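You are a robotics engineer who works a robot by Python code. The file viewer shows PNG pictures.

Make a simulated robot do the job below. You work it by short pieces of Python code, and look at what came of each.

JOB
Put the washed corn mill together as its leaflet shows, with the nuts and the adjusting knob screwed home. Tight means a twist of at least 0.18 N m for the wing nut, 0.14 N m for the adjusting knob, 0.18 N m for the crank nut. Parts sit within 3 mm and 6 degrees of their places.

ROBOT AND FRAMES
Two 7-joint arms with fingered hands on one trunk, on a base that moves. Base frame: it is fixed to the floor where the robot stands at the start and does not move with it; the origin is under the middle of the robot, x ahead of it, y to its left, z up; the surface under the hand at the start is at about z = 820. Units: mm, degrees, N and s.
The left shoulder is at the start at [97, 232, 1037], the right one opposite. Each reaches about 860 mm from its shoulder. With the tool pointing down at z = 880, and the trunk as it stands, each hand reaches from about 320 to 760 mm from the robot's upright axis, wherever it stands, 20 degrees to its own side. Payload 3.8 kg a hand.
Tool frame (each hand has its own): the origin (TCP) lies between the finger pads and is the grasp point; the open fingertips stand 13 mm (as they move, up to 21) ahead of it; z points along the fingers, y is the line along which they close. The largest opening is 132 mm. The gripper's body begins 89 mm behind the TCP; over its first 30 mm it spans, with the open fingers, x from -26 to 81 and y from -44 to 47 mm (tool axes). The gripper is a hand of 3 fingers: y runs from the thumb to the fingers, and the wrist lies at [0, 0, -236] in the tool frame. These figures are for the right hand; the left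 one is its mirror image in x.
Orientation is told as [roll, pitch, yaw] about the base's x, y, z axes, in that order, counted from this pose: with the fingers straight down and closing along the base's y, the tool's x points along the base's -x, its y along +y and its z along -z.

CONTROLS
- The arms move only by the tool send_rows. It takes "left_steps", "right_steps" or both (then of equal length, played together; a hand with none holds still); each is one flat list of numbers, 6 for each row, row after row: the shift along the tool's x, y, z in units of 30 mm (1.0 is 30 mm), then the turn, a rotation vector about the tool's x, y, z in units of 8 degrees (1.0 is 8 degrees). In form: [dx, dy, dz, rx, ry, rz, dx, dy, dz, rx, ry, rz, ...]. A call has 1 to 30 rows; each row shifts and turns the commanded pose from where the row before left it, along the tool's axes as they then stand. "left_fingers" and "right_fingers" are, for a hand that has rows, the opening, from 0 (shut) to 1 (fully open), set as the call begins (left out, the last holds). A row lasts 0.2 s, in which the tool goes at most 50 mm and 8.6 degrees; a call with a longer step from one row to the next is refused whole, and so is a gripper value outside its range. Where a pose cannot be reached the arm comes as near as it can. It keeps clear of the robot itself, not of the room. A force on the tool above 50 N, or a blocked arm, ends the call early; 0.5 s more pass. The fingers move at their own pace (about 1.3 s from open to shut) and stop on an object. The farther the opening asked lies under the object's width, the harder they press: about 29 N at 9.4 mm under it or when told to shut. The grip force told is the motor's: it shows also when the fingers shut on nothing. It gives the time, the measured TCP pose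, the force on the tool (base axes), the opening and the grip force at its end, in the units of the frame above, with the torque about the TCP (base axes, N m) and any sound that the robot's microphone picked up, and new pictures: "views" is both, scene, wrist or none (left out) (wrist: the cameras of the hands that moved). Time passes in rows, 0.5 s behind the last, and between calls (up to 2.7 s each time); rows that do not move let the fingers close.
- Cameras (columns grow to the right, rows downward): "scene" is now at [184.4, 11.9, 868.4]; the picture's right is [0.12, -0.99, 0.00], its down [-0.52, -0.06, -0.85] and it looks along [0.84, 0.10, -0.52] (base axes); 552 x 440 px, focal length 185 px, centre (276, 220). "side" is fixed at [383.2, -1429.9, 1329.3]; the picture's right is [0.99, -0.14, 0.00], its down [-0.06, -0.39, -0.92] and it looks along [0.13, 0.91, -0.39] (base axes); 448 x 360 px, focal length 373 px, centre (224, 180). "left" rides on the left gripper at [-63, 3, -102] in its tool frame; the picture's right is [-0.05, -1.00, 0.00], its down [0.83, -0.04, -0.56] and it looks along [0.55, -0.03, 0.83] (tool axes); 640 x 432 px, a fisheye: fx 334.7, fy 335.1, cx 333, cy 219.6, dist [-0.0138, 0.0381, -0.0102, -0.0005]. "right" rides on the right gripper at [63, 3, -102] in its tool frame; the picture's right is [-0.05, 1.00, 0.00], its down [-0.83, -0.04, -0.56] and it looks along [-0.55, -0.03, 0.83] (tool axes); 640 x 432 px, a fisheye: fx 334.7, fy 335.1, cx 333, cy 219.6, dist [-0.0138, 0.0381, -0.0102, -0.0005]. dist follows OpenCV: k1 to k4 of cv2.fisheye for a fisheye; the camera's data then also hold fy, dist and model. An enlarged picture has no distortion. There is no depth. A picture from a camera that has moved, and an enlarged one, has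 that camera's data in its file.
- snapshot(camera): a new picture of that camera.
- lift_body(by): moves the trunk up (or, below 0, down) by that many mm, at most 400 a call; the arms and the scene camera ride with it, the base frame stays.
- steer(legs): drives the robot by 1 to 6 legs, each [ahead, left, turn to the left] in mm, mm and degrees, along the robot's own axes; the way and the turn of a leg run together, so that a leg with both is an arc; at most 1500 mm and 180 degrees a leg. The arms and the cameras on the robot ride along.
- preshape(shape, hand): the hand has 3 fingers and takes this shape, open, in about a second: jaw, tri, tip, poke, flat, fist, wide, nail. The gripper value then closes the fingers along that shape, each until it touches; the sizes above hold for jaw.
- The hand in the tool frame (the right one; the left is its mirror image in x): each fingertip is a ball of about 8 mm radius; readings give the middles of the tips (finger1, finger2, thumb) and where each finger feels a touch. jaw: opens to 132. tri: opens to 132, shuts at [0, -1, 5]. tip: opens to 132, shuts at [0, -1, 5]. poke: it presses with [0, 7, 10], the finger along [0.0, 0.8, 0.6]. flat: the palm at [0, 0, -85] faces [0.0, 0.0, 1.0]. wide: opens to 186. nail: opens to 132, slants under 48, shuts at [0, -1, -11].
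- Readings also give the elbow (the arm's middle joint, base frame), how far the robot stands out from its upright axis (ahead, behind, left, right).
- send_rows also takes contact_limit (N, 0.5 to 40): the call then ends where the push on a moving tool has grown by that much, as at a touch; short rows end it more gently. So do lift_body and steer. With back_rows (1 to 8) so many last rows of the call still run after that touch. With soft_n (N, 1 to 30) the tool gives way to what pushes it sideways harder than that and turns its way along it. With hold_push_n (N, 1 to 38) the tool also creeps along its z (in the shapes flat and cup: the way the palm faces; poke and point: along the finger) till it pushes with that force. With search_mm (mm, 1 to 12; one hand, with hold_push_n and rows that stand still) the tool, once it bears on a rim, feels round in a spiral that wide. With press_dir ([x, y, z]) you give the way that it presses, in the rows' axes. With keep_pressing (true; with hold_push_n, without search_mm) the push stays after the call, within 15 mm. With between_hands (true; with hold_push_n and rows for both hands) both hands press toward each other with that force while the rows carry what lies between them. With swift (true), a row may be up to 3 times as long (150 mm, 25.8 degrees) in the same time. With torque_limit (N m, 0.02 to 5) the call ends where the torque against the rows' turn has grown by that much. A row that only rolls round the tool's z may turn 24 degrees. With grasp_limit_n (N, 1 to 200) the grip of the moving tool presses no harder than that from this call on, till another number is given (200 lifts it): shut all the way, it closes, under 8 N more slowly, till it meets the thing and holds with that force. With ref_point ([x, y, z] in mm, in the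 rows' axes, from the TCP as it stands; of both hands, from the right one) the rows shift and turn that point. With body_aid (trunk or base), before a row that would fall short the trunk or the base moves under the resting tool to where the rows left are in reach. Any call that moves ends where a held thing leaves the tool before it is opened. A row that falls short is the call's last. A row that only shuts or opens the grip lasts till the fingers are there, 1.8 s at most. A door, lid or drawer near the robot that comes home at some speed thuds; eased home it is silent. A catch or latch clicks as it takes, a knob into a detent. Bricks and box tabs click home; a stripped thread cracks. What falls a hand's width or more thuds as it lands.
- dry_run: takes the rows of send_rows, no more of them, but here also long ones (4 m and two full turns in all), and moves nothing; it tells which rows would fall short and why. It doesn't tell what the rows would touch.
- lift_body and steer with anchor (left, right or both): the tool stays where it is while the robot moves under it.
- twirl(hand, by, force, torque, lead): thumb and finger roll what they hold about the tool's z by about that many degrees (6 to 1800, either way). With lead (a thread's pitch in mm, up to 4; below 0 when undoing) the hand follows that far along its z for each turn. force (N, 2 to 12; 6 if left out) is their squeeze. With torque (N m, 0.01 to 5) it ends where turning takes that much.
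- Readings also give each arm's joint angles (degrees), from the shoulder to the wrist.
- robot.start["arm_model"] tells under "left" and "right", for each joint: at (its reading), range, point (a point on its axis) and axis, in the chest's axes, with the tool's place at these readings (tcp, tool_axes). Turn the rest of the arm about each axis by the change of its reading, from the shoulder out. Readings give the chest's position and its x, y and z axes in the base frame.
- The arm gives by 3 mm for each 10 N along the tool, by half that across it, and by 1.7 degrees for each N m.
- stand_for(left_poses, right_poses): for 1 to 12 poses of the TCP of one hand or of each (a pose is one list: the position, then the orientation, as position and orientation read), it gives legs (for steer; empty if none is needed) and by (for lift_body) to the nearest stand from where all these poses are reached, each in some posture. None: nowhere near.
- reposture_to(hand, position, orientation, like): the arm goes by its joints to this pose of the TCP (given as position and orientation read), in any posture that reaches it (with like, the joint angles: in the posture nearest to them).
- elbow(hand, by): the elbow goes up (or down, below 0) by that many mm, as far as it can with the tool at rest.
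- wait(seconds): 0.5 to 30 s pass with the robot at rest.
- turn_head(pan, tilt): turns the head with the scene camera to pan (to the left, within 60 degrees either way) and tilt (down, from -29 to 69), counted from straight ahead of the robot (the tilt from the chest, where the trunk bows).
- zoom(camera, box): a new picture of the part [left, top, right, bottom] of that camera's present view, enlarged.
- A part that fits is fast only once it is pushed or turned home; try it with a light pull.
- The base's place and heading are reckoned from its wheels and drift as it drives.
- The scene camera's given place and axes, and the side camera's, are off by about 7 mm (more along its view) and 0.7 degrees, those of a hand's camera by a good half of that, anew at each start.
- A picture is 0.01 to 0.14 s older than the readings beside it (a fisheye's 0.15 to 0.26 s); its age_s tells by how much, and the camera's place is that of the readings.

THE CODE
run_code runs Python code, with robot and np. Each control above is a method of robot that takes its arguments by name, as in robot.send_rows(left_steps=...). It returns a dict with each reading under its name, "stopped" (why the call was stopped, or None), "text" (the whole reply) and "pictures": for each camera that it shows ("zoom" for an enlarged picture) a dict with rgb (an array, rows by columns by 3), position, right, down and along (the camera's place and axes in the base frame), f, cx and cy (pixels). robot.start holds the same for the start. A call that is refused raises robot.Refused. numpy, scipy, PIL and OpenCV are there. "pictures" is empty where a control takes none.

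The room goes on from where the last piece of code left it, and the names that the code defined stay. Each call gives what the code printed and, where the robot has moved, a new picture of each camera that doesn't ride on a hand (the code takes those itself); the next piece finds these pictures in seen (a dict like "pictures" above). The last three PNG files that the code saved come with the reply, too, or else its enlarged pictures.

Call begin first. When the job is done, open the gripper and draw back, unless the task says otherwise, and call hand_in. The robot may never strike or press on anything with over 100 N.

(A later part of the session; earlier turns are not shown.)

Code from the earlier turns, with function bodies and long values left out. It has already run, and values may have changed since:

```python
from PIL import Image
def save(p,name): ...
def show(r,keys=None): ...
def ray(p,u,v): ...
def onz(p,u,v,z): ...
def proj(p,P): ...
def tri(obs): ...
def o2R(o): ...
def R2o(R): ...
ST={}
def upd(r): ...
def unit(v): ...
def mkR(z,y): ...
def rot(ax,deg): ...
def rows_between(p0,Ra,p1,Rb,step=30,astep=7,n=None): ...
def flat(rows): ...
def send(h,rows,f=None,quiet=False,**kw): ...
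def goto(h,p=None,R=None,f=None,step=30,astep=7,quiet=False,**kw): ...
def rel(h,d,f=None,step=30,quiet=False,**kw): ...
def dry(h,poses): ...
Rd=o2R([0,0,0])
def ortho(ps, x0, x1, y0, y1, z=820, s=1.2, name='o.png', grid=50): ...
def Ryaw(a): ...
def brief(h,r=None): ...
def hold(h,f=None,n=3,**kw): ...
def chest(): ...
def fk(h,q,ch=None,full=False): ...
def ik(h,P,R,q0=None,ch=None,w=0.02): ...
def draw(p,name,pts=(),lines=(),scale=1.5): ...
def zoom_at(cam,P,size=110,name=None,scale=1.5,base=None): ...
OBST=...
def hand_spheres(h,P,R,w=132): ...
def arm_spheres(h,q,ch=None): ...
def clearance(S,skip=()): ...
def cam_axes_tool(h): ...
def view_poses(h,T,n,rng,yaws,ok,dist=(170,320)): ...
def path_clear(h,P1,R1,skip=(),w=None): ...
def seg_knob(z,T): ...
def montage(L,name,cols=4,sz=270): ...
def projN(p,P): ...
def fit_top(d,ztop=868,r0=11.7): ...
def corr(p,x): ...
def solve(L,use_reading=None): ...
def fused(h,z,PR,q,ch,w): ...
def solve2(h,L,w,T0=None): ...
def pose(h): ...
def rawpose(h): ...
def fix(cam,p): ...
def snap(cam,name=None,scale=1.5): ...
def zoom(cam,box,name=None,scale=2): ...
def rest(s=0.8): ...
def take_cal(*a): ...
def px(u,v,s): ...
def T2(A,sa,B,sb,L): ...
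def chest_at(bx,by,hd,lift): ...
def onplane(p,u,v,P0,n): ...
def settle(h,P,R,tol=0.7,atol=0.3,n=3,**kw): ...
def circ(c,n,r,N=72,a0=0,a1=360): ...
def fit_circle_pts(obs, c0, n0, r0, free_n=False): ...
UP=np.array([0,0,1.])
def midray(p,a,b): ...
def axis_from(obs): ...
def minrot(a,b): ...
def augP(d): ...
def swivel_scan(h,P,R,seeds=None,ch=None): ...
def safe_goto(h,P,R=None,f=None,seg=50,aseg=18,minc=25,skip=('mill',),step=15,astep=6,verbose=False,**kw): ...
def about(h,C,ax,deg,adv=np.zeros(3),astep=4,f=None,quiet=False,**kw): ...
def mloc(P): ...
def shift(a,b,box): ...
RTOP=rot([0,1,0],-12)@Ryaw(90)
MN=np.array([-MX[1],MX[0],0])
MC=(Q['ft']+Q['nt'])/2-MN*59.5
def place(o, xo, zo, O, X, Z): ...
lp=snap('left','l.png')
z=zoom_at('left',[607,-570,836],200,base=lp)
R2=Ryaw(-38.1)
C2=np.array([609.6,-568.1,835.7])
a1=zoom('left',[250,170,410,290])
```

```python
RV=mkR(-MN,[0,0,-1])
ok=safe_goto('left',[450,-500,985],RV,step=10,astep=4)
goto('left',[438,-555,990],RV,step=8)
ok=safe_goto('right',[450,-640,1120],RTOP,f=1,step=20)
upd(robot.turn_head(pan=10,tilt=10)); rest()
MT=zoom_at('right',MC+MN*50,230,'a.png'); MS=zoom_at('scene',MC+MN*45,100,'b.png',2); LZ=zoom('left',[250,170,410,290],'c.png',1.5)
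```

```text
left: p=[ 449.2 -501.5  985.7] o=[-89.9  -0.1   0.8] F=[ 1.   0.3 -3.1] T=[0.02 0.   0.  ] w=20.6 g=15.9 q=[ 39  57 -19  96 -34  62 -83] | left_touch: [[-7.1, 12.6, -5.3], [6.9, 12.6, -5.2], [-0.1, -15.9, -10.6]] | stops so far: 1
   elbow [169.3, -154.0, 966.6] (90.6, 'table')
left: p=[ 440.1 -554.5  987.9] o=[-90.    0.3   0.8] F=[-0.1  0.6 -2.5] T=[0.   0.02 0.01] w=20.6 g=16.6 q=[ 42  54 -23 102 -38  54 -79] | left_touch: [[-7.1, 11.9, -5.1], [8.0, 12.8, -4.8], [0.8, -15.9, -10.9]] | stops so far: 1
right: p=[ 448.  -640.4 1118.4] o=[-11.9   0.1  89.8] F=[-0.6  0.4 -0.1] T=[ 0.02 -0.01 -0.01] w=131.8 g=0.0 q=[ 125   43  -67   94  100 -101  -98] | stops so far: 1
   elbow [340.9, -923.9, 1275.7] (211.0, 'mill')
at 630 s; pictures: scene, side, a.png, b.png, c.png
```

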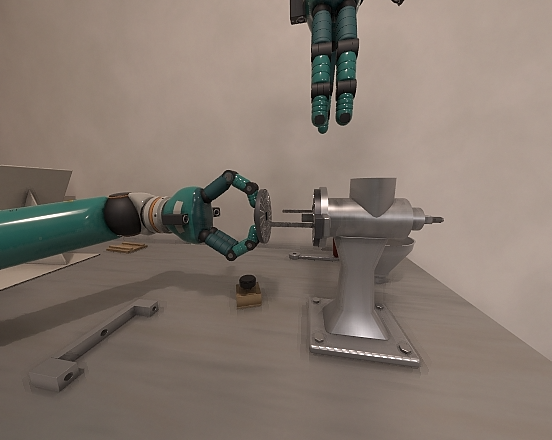

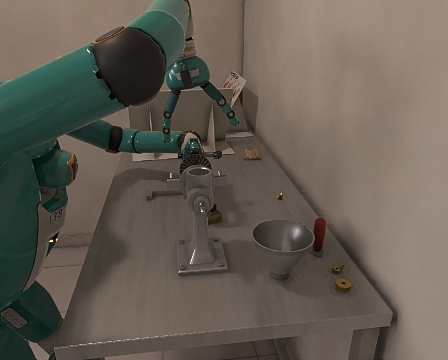

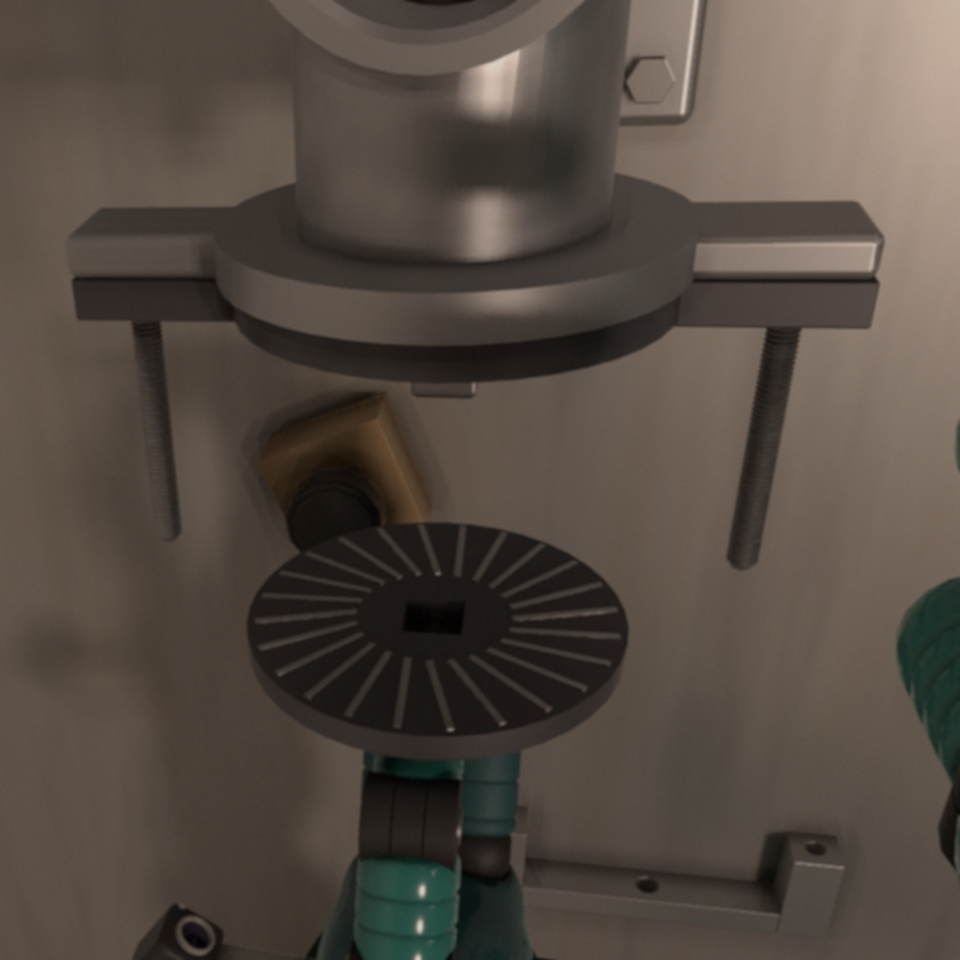

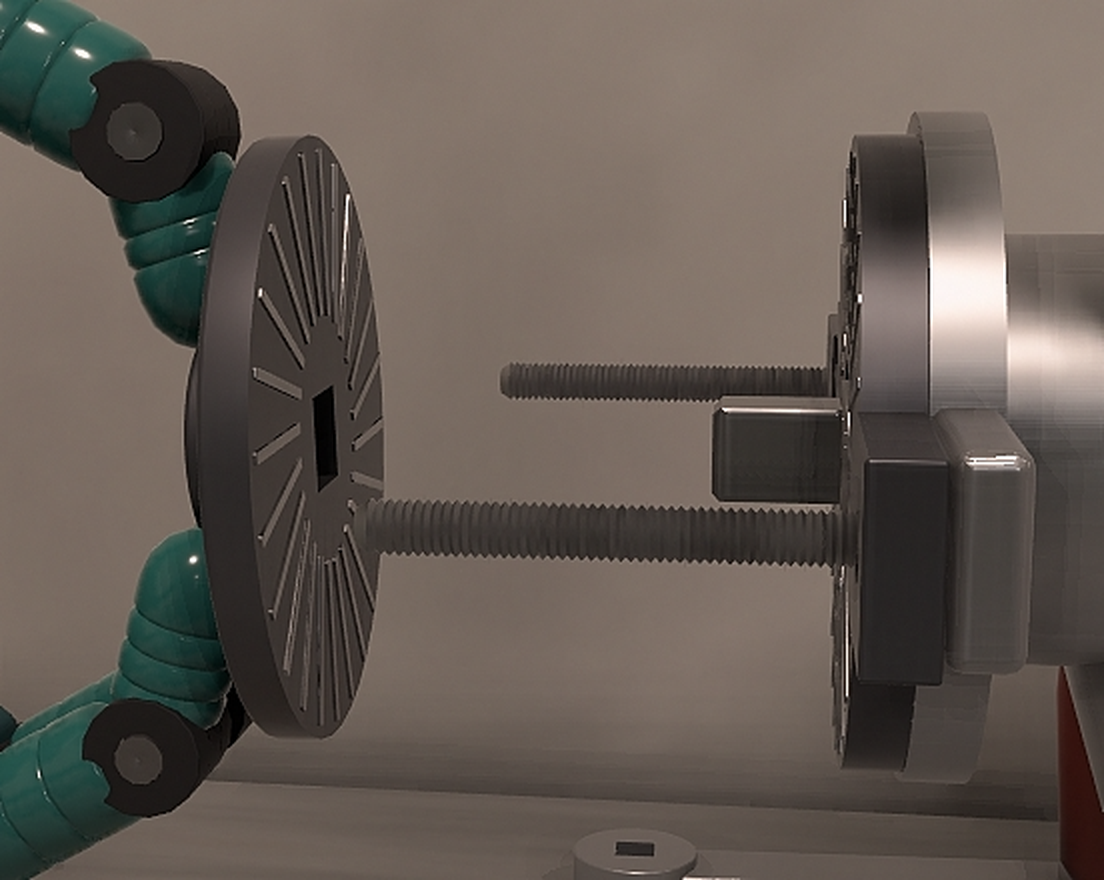

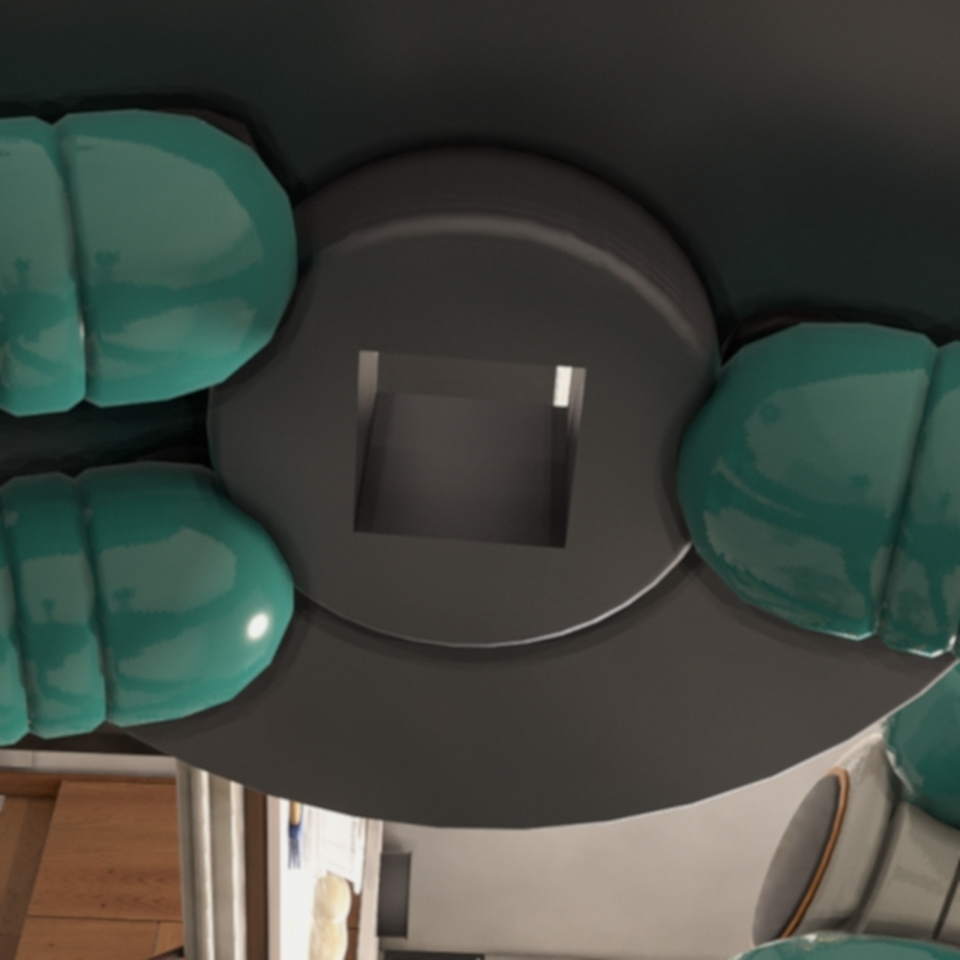

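```python
Q=T2(MT,1.5,MS,2,dict(nt=((742,564),(367,527)),ft=((171,535),(501,380)),sn=((475,397),(716,411)),sf=((413,395),(720,397)),h_tn=((462,634),(313,400)),h_tf=((402,631),(332,386)),h_bn=((465,602),(318,490)),h_bf=((407,601),(337,472))))
MX=unit((Q['ft']-Q['nt'])*[1,1,0]); MN=np.array([-MX[1],MX[0],0]); MC=(Q['ft']+Q['nt'])/2-MN*59.5; print(MC,MN)
for k in Q: print(k,mloc(Q[k]))
print('sq bottom near',mloc(onplane(MS,*px(718,501,2),MC-MX*6,MX)),'top near',mloc(onplane(MS,*px(718,411,2),MC-MX*6,MX)))
H=np.mean([Q[k] for k in Q if k[0]=='h'],0)
o1=[px(*a,2) for a in [(311,136),(247,420),(320,738),(384,440),(256,270),(357,205),(262,605),(370,625)]]
o2=[px(*a,1.5) for a in [(248,618),(628,622),(438,523),(440,733),(300,556),(580,559)]]
xx,sd=fit_circle_pts([(MS,o1),(MT,o2)],H,MN,36,True); print(mloc(xx[:3]),xx[3],np.degrees(xx[4:]),sd)
P,R=pose('left'); print(mloc(P), R.T@(H-P))
hc=[R.T@(onplane(LZ,*px(*uv,1.5),P+R[:,2]*-11.5,R[:,2])-P) for uv in [(360,351),(585,368),(566,548),(355,531)]]; print(np.array(hc),np.mean(hc,0))
print([np.degrees(np.arctan2(*(hc[(i+1)%4]-hc[i])[[1,0]])).round(1) for i in range(4)])
```

```text
nt [ 380.03 -577.77  990.5 ] [1.26, 1.26]
ft [ 495.97 -575.7   990.17] [0.28, 0.28]
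sn [ 432.79 -611.94  995.26] [0.61, 0.61]
sf [ 444.25 -611.99  995.42] [0.59, 0.59]
h_tn [ 432.95 -559.8   995.83] [0.78, 0.78]
h_tf [ 445.41 -559.51  995.96] [0.72, 0.72]
h_bn [ 433.11 -560.23  983.86] [0.76, 0.76]
h_bf [ 445.58 -559.83  984.11] [0.89, 0.89]
[ 439.06 -636.22  990.34] [-0.02  1.    0.  ]
nt [-58.   59.5   0.2]
ft [58.  59.5 -0.2]
sn [-5.8 24.4  4.9]
sf [ 5.6 24.1  5.1]
h_tn [-4.7 76.5  5.5]
h_tf [ 7.7 76.6  5.6]
h_bn [-4.6 76.1 -6.5]
h_bf [ 7.9 76.3 -6.2]
sq bottom near [-6.  23.4 -6.8] top near [-6.  23.6  4.7]
[ 1.5 76.  -0.3] 39.630815119098074 [ 0.47 -1.5 ] 0.49754278324744006
[ 1.9 81.4 -0.8] [ 0.29 -0.36  5.01]
[[ -6.83   5.94 -11.5 ]
 [ -6.48  -6.58 -11.5 ]
 [  6.16  -6.47 -11.5 ]
 [  5.68   6.03 -11.5 ]] [ -0.37  -0.27 -11.5 ]
[np.float64(-88.4), np.float64(0.5), np.float64(92.2), np.float64(-179.6)]
at 630 s; pictures: none, as the robot has not moved
```

```python
def mw(v): return MC+MX*v[0]+MN*v[1]+UP*v[2]
nb=unit(MN+[xx[4],0,xx[5]]); Qr=minrot(nb,MN); Rt=Qr@R; ho=R.T@(H-P)
Pt=mw([-0.1,27.5,-0.8])-Rt@ho
send('left',rows_between(P,R,Pt,Rt,5,2)); hold('left',n=3,quiet=True); print(pose('left')[0]-Pt)
rest(); MT=zoom_at('right',MC+MN*30,200,'a.png'); MS=zoom_at('scene',MC+MN*25,92,'b.png',2)
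```

```text
left: p=[ 437.2 -604.4  989.4] o=[-88.6  -0.1   1.1] F=[ 0.6  0.3 -2.6] T=[0.01 0.04 0.  ] w=20.6 g=16.1 q=[ 46  52 -29 106 -43  46 -75] | left_touch: [[-7.1, 13.6, -4.9], [7.0, 13.0, -5.5], [-0.4, -15.4, -9.4]] | stops so far: 1
[-2.1  -0.06  1.19]
at 634 s; pictures: scene, side, a.png, b.png
```

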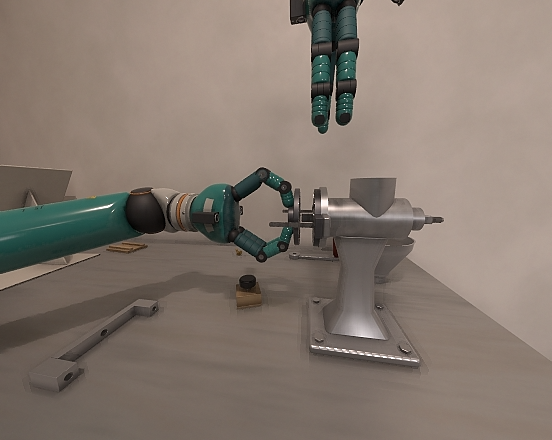

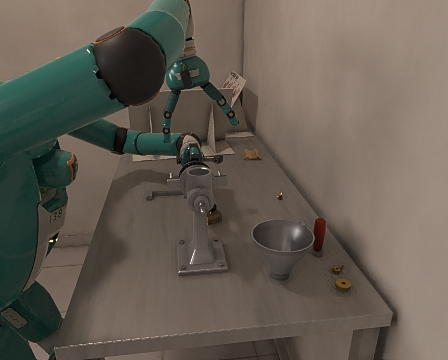

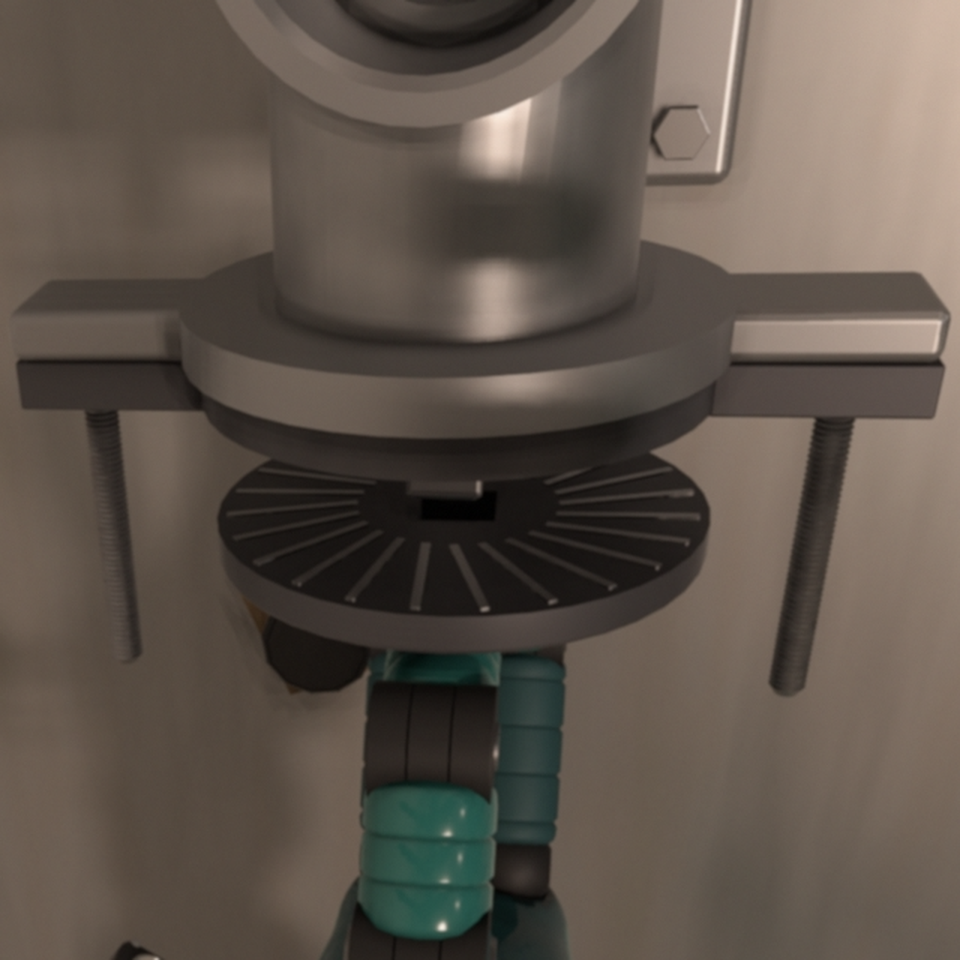

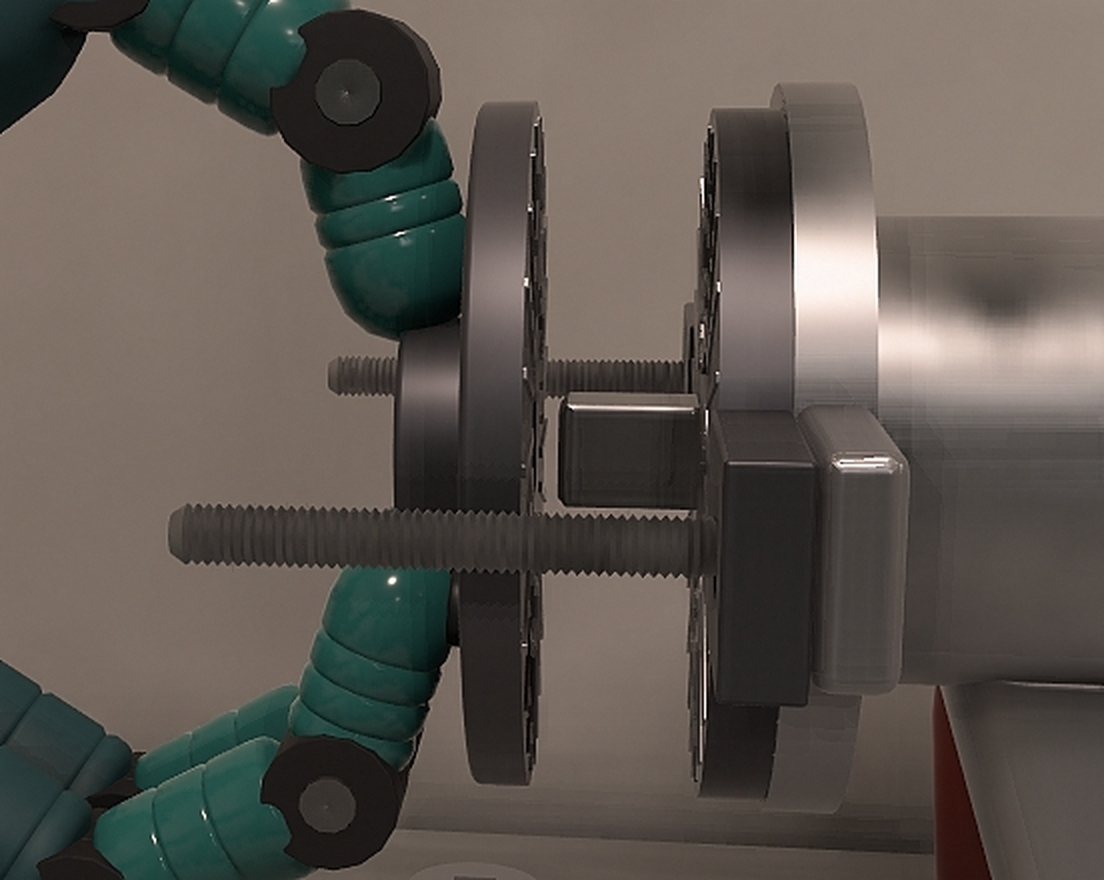

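```python
print(pose('left'))
print(Pt, MC, MN, MX)
print(OBST)
import time
```

```text
(array([ 436.58, -603.74,  990.47]), array([[-1.  ,  0.  ,  0.02],
       [-0.02,  0.02, -1.  ],
       [-0.  , -1.  , -0.02]]))
[ 438.65 -603.71  989.28] [ 439.06 -636.22  990.34] [-0.02  1.    0.  ] [ 1.    0.02 -0.  ]
{'mill': ([370, -790, 820], [507, -573, 1045]), 'leaf': ([215, 15, 820], [645, 215, 950]), 'hopper': ([525, -860, 820], [675, -710, 945]), 'crank': ([690, -735, 820], [740, -540, 925]), 'knob': ([455, -550, 820], [515, -490, 875]), 'wall': ([785, -2000, 0], [900, 2000, 2500]), 'table': ([168, -930, 760], [785, 800, 820]), 'auger': ([660, -50, 820], [735, 60, 836]), 'leaf2': ([215, 52, 950], [645, 150, 1090])}
at 634 s; pictures: none, as the robot has not moved
```

```python
r=rel('left',[2.1,0,-1.0]); rest()
print(pose('left')[0]-Pt)
C=mw([0,27,-1])
MT=zoom_at('right',C,size=110,name='a.png')
MS=zoom_at('scene',C,size=70,name='b.png')
snap('left','c.png')
```

```text
left: p=[ 439.4 -605.7  989.2] o=[-88.6   0.    1.1] F=[ 1.  -0.5 -2.3] T=[0.02 0.02 0.01] w=20.6 g=16.0 q=[ 46  52 -30 105 -43  46 -75] | left_touch: [[-7.5, 12.8, -5.9], [7.5, 12.8, -4.5], [0.5, -15.6, -10.7]] | stops so far: 1
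[ 0.39 -0.52 -0.22]
at 635 s; pictures: scene, side, a.png, b.png, c.png
```

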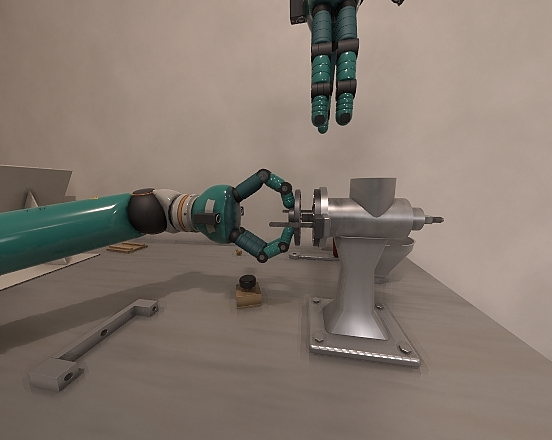

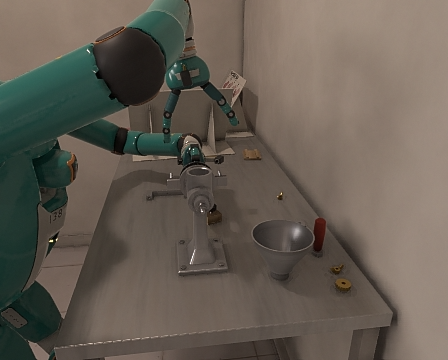

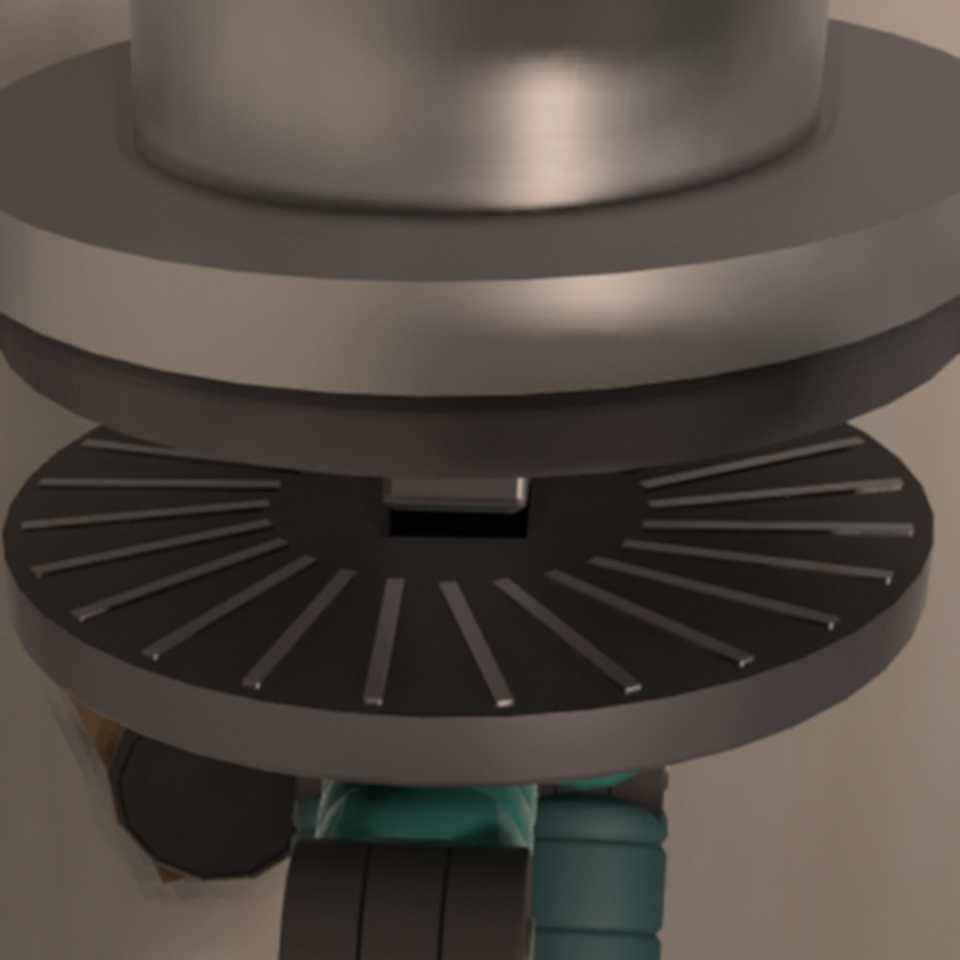

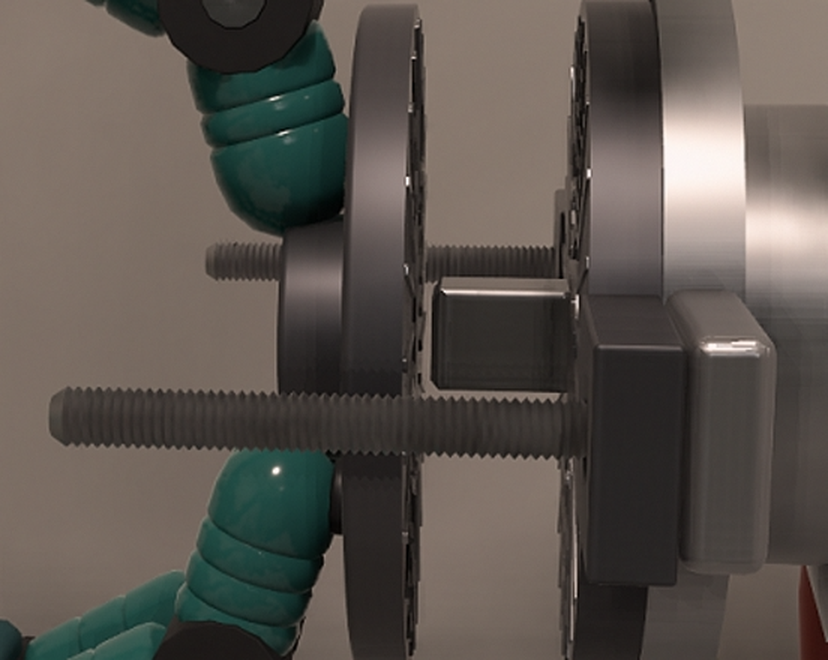

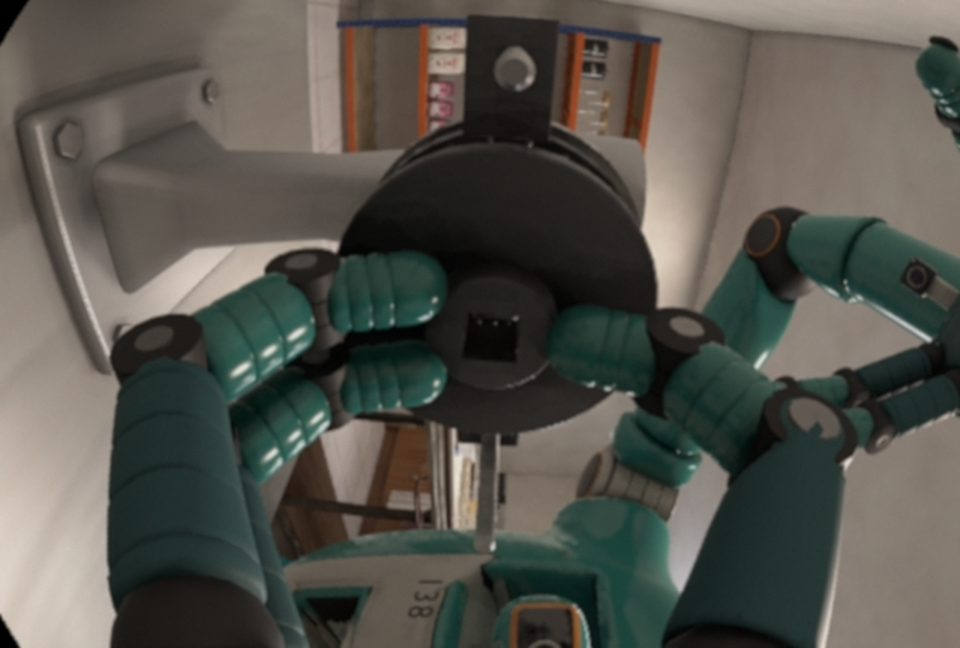

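```python
P0=pose('left')[0]
r=rel('left',-MN*10,step=1.5,contact_limit=5); rest()
print(r['stopped'], mloc(pose('left')[0]), pose('left')[0]-P0)
MT=zoom_at('right',C,size=110,name='a.png')
MS=zoom_at('scene',C,size=70,name='b.png')
```

```text
left: p=[ 439.6 -609.2  988.7] o=[-88.6  -0.1   1.1] F=[-1.  -0.3 -0.6] T=[0.01 0.03 0.04] w=20.7 g=16.5 q=[ 47  52 -30 106 -44  46 -75] | left_touch: [[-7.0, 11.9, -4.7], [7.1, 13.7, -5.2], [0.5, -16.2, -10.1]] | stops so far: 1 | stopped in row 7 (left hand): the force on the tool changed by as much as was asked; the commanded pose now lies on the row's line, as far along as the tool got
stopped in row 7 (left hand): the force on the tool changed by as much as was asked; the commanded pose now lies on the row's line, as far along as the tool got [ 0.7 27.6 -1.1] [ 0.18 -4.44  0.21]
at 638 s; pictures: scene, side, a.png, b.png
```

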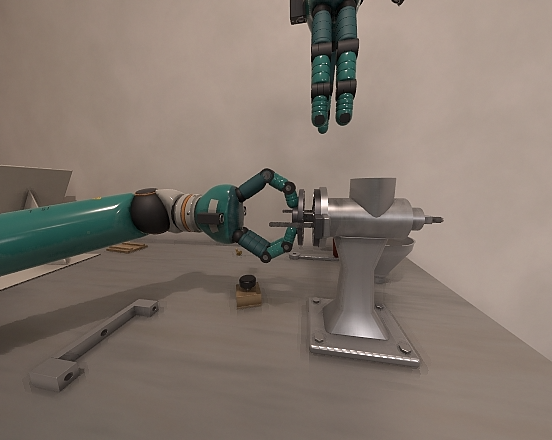

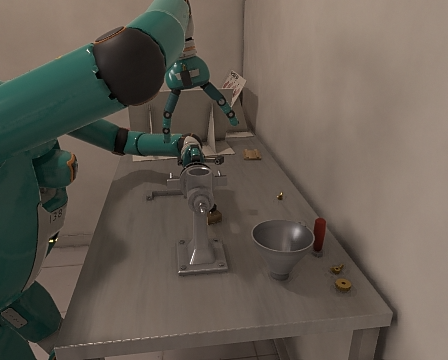

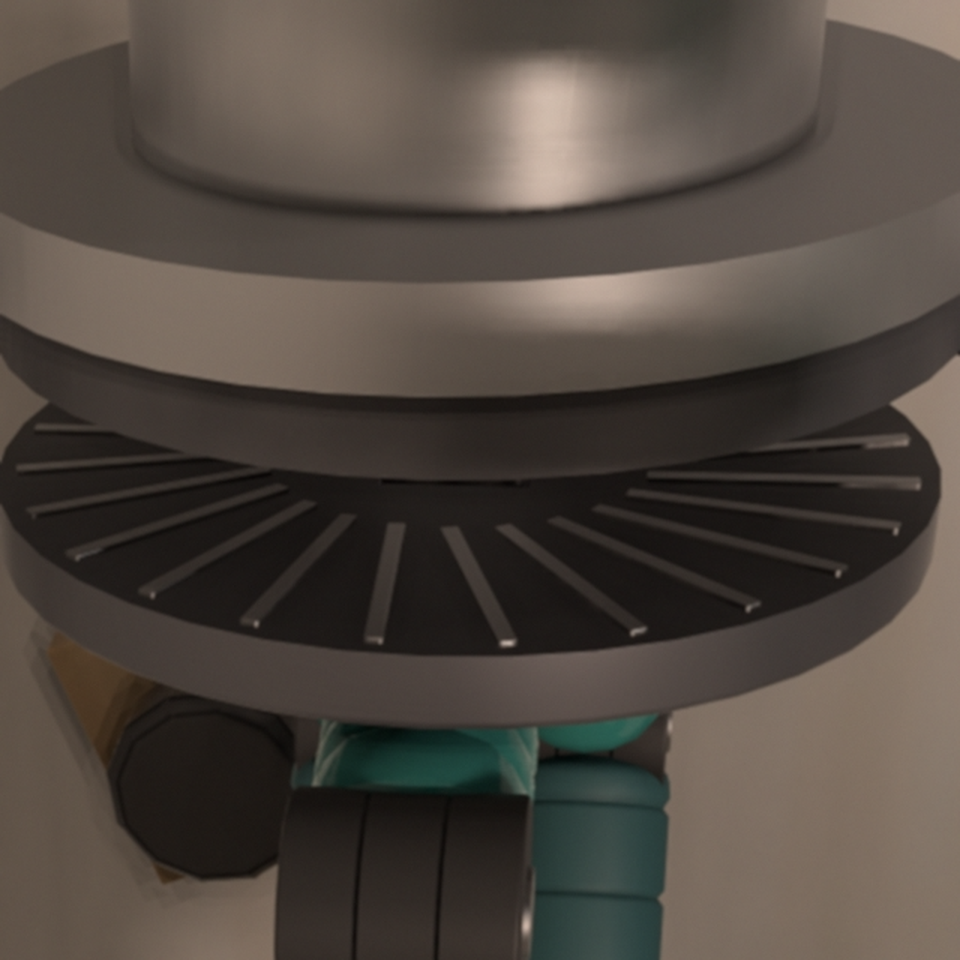

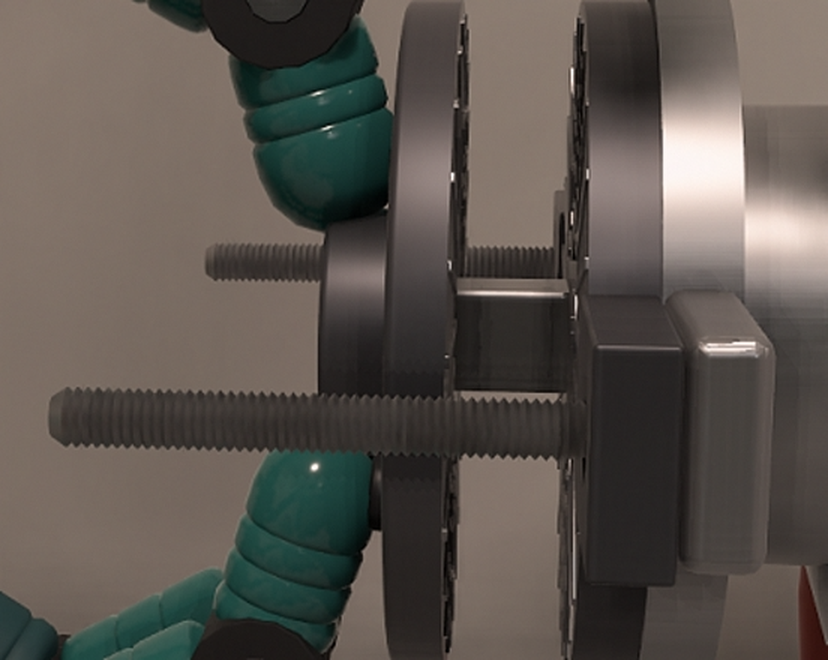

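```python
P0=pose('left')[0]
r=rel('left',-MN*16,step=1.5,contact_limit=7); rest()
print(r['stopped'], mloc(pose('left')[0]), pose('left')[0]-P0)
MS=zoom_at('scene',C,size=70,name='b.png')
```

```text
left: p=[ 439.5 -622.9  988.5] o=[-88.6   0.    1.1] F=[-0.2  0.5  0.5] T=[0.02 0.02 0.05] w=21.2 g=16.2 q=[ 48  50 -32 106 -45  44 -74] | left_touch: [[-7.1, 12.2, -5.1], [7.3, 11.7, -4.9], [1.1, -17.6, -9.9]] | stops so far: 1 | stopped in row 11 (left hand): the force on the tool changed by as much as was asked; the commanded pose now lies on the row's line, as far along as the tool got
stopped in row 11 (left hand): the force on the tool changed by as much as was asked; the commanded pose now lies on the row's line, as far along as the tool got [ 0.3 13.9 -1.4] [ -0.11 -13.66  -0.3 ]
at 641 s; pictures: scene, side, b.png
```

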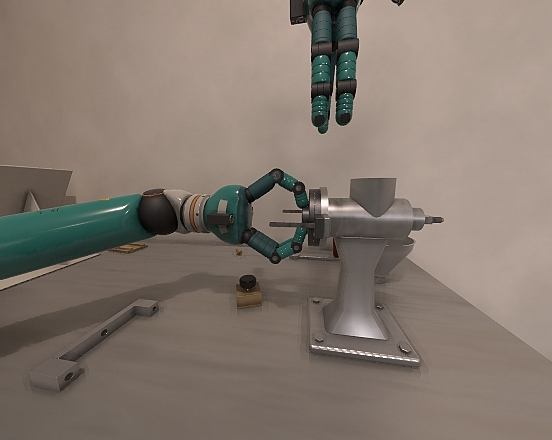

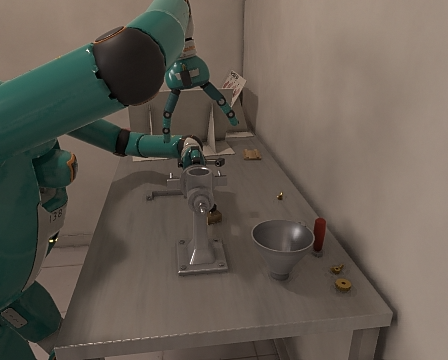

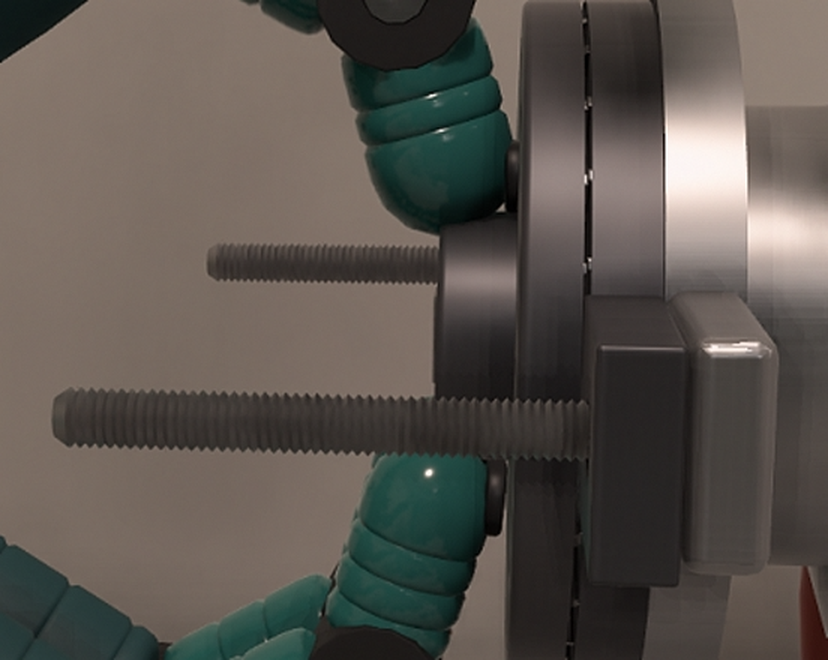

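```python
r=hold('left',f=0.28,n=5)
r=rel('left',MN*20,step=5)
r=rel('left',MN*60,step=15); rest()
MS=zoom_at('scene',mw([0,15,0]),size=110,name='b.png')
LP=zoom_at('left',mw([0,24,0]),size=200,name='a.png')
```

```text
left: p=[ 439.4 -622.8  988.4] o=[-88.6  -0.1   1.1] F=[0.4 1.6 0.4] T=[-0.02  0.    0.  ] w=36.5 g=0.1 q=[ 48  50 -32 106 -45  44 -74] | stops so far: 1
left: p=[ 439.3 -602.   987.7] o=[-88.6  -0.1   1.2] F=[-0.6  0.4 -0.6] T=[ 0.01  0.02 -0.02] w=36.4 g=0.0 q=[ 46  52 -29 105 -43  46 -75] | stops so far: 1
left: p=[ 437.8 -542.4  987. ] o=[-88.6  -0.1   1.1] F=[-0.1  0.5 -0.6] T=[0.   0.03 0.02] w=36.4 g=0.1 q=[ 41  56 -22 103 -38  55 -79] | stops so far: 1
at 648 s; pictures: scene, side, b.png, a.png
```

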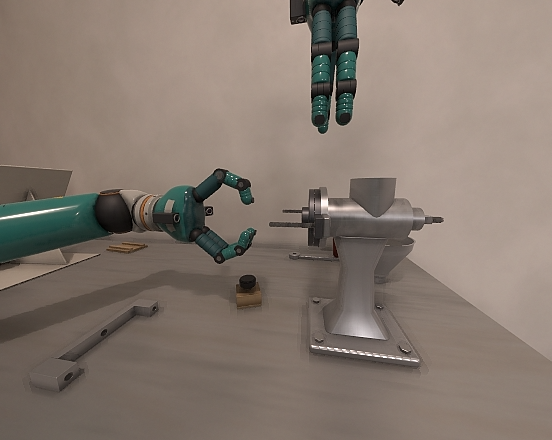

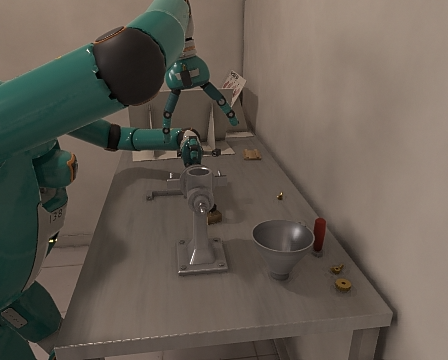

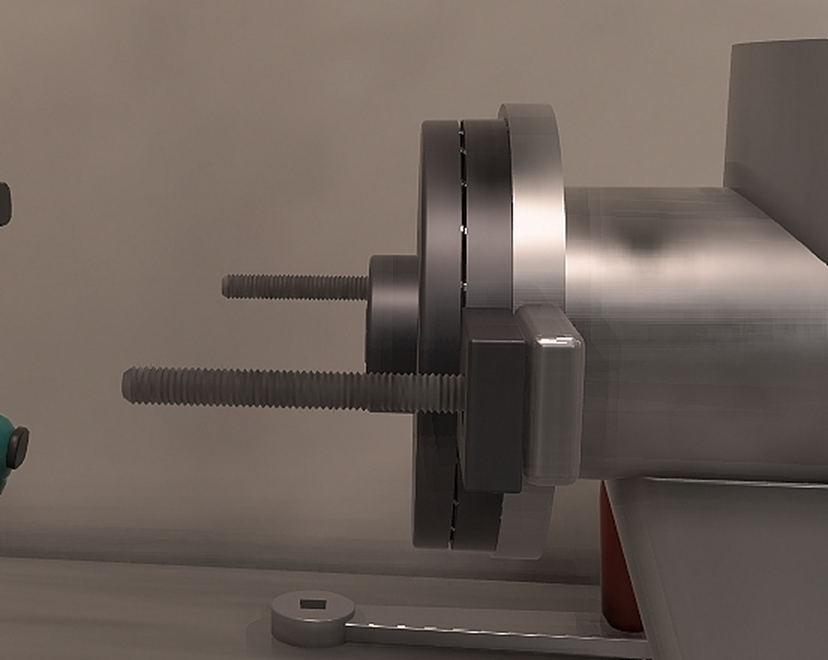

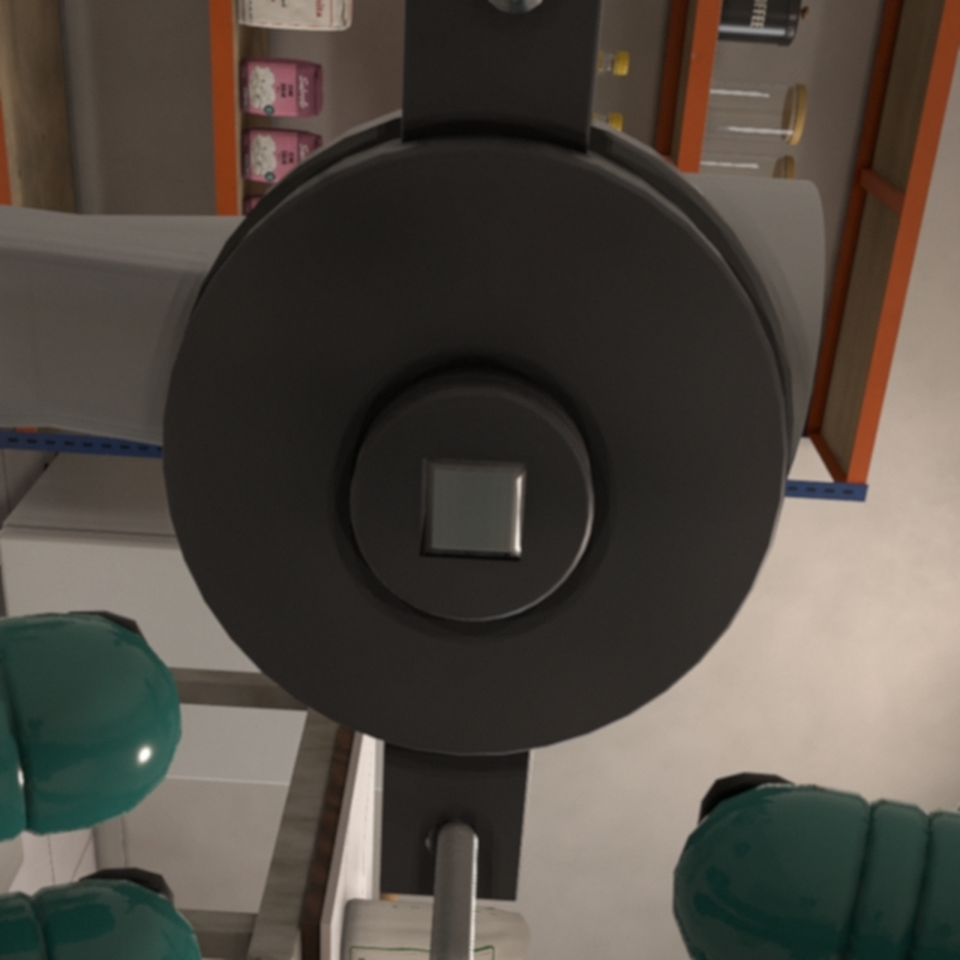

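```python
print(pose('right'))
print(Rd)
print(dry('right',[(np.array([420,-830,1150.]),RTOP)]))
r=safe_goto('right',np.array([420,-830,1150.]),RTOP)
r=rel('left',[0,60,20])
r=robot.preshape(shape='jaw',hand='left'); upd(r)
print(dry('left',[(np.array([358,-337,960.]),Rd),(np.array([358,-337,835.]),Rd),(np.array([358,-337,995.]),Rd),(mw([0,95,5]),Rd),(mw([0,68,5]),Rd)]))
```

```text
(array([ 447.84, -640.28, 1119.44]), array([[-0.01, -0.98,  0.21],
       [-1.  ,  0.01, -0.  ],
       [ 0.  , -0.21, -0.98]]))
[[-1.  0.  0.]
 [ 0.  1.  0.]
 [ 0.  0. -1.]]
every row is in reach
right fingertips at the last pose, as now bent (base frame): [[349.0, -842.0, 1129.0], [349.0, -818.0, 1129.0], [494.0, -830.0, 1161.0]]
{'stopped': None, 'text': 'every row is in reach\nright fingertips at the last pose, as now bent (base frame): [[349.0, -842.0, 1129.0], [349.0, -818.0, 1129.0], [494.0, -830.0, 1161.0]]', 'every row is in reach': '', 'right fingertips at the last pose, as now bent (base frame)': [[349.0, -842.0, 1129.0], [349.0, -818.0, 1129.0], [494.0, -830.0, 1161.0]], 'pictures': {}}
right: p=[ 420.7 -831.5 1149.1] o=[-12.    0.1  90.2] F=[0.1 0.1 0.4] T=[ 0.   -0.02 -0.03] w=131.8 g=0.0 q=[ 117   74  -57  112  108 -106 -112] | stops so far: 1
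   elbow [261.7, -1085.4, 1265.0] (276.0, 'mill')
left: p=[ 436.8 -482.1 1005.2] o=[-88.6   0.    1.2] F=[0.9 0.5 0.2] T=[-0.05 -0.02  0.02] w=36.4 g=0.1 q=[ 37  61 -16 100 -33  63 -80] | stops so far: 1
every row is in reach
left fingertips at the last pose, as now bent (base frame): [[449.0, -497.0, 990.0], [425.0, -497.0, 991.0], [437.0, -643.0, 992.0]]
{'stopped': None, 'text': 'every row is in reach\nleft fingertips at the last pose, as now bent (base frame): [[449.0, -497.0, 990.0], [425.0, -497.0, 991.0], [437.0, -643.0, 992.0]]', 'every row is in reach': '', 'left fingertips at the last pose, as now bent (base frame)': [[449.0, -497.0, 990.0], [425.0, -497.0, 991.0], [437.0, -643.0, 992.0]], 'pictures': {}}
at 654 s; pictures: scene, side
```

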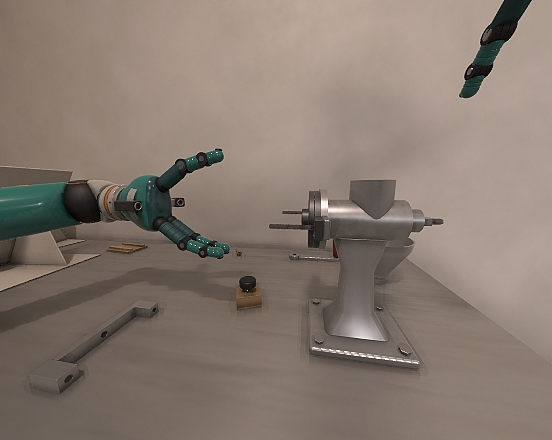

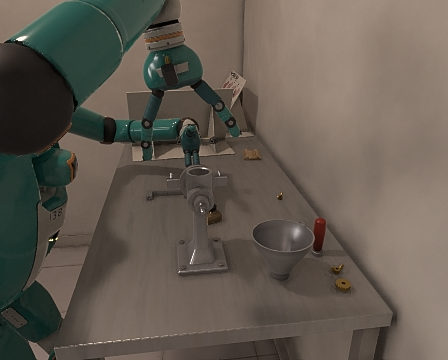

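```python
r=safe_goto('left',np.array([358,-345,940.]),Rd,f=0.3,grasp_limit_n=200,verbose=True); rest()
LA=snap('left','a.png')
SA=zoom_at('scene',np.array([358,-350,830.]),size=150,name='b.png')
```

```text
[ 38.  74. -17. 105. -40.  62. -72.] [145.8, -105.4, 1051.0] (111.3, 'leaf') 1.5
[ 43.  85. -22. 111. -47.  64. -65.] [141.2, -93.0, 1110.7] (105.0, 'leaf2') 0.6
[ 51.  90. -28. 116. -59.  70. -53.] [142.1, -93.8, 1149.1] (112.7, 'leaf2') 2.2
[ 60.  90. -33. 122. -72.  80. -41.] [158.2, -97.7, 1159.0] (116.1, 'leaf2') 3.1
[ 67.  86. -39. 128. -84.  94. -31.] [180.9, -105.9, 1152.8] (116.6, 'leaf2') 2.0
left: p=[ 357.9 -346.1  940.7] o=[0.  0.2 0.2] F=[ 1.1 -0.1 -0.3] T=[-0.02 -0.02 -0.02] w=39.9 g=0.0 q=[ 67  86 -39 128 -84  94 -31] | stops so far: 1
   elbow [180.9, -105.9, 1152.8] (116.6, 'leaf2')
at 661 s; pictures: scene, side, a.png, b.png
```

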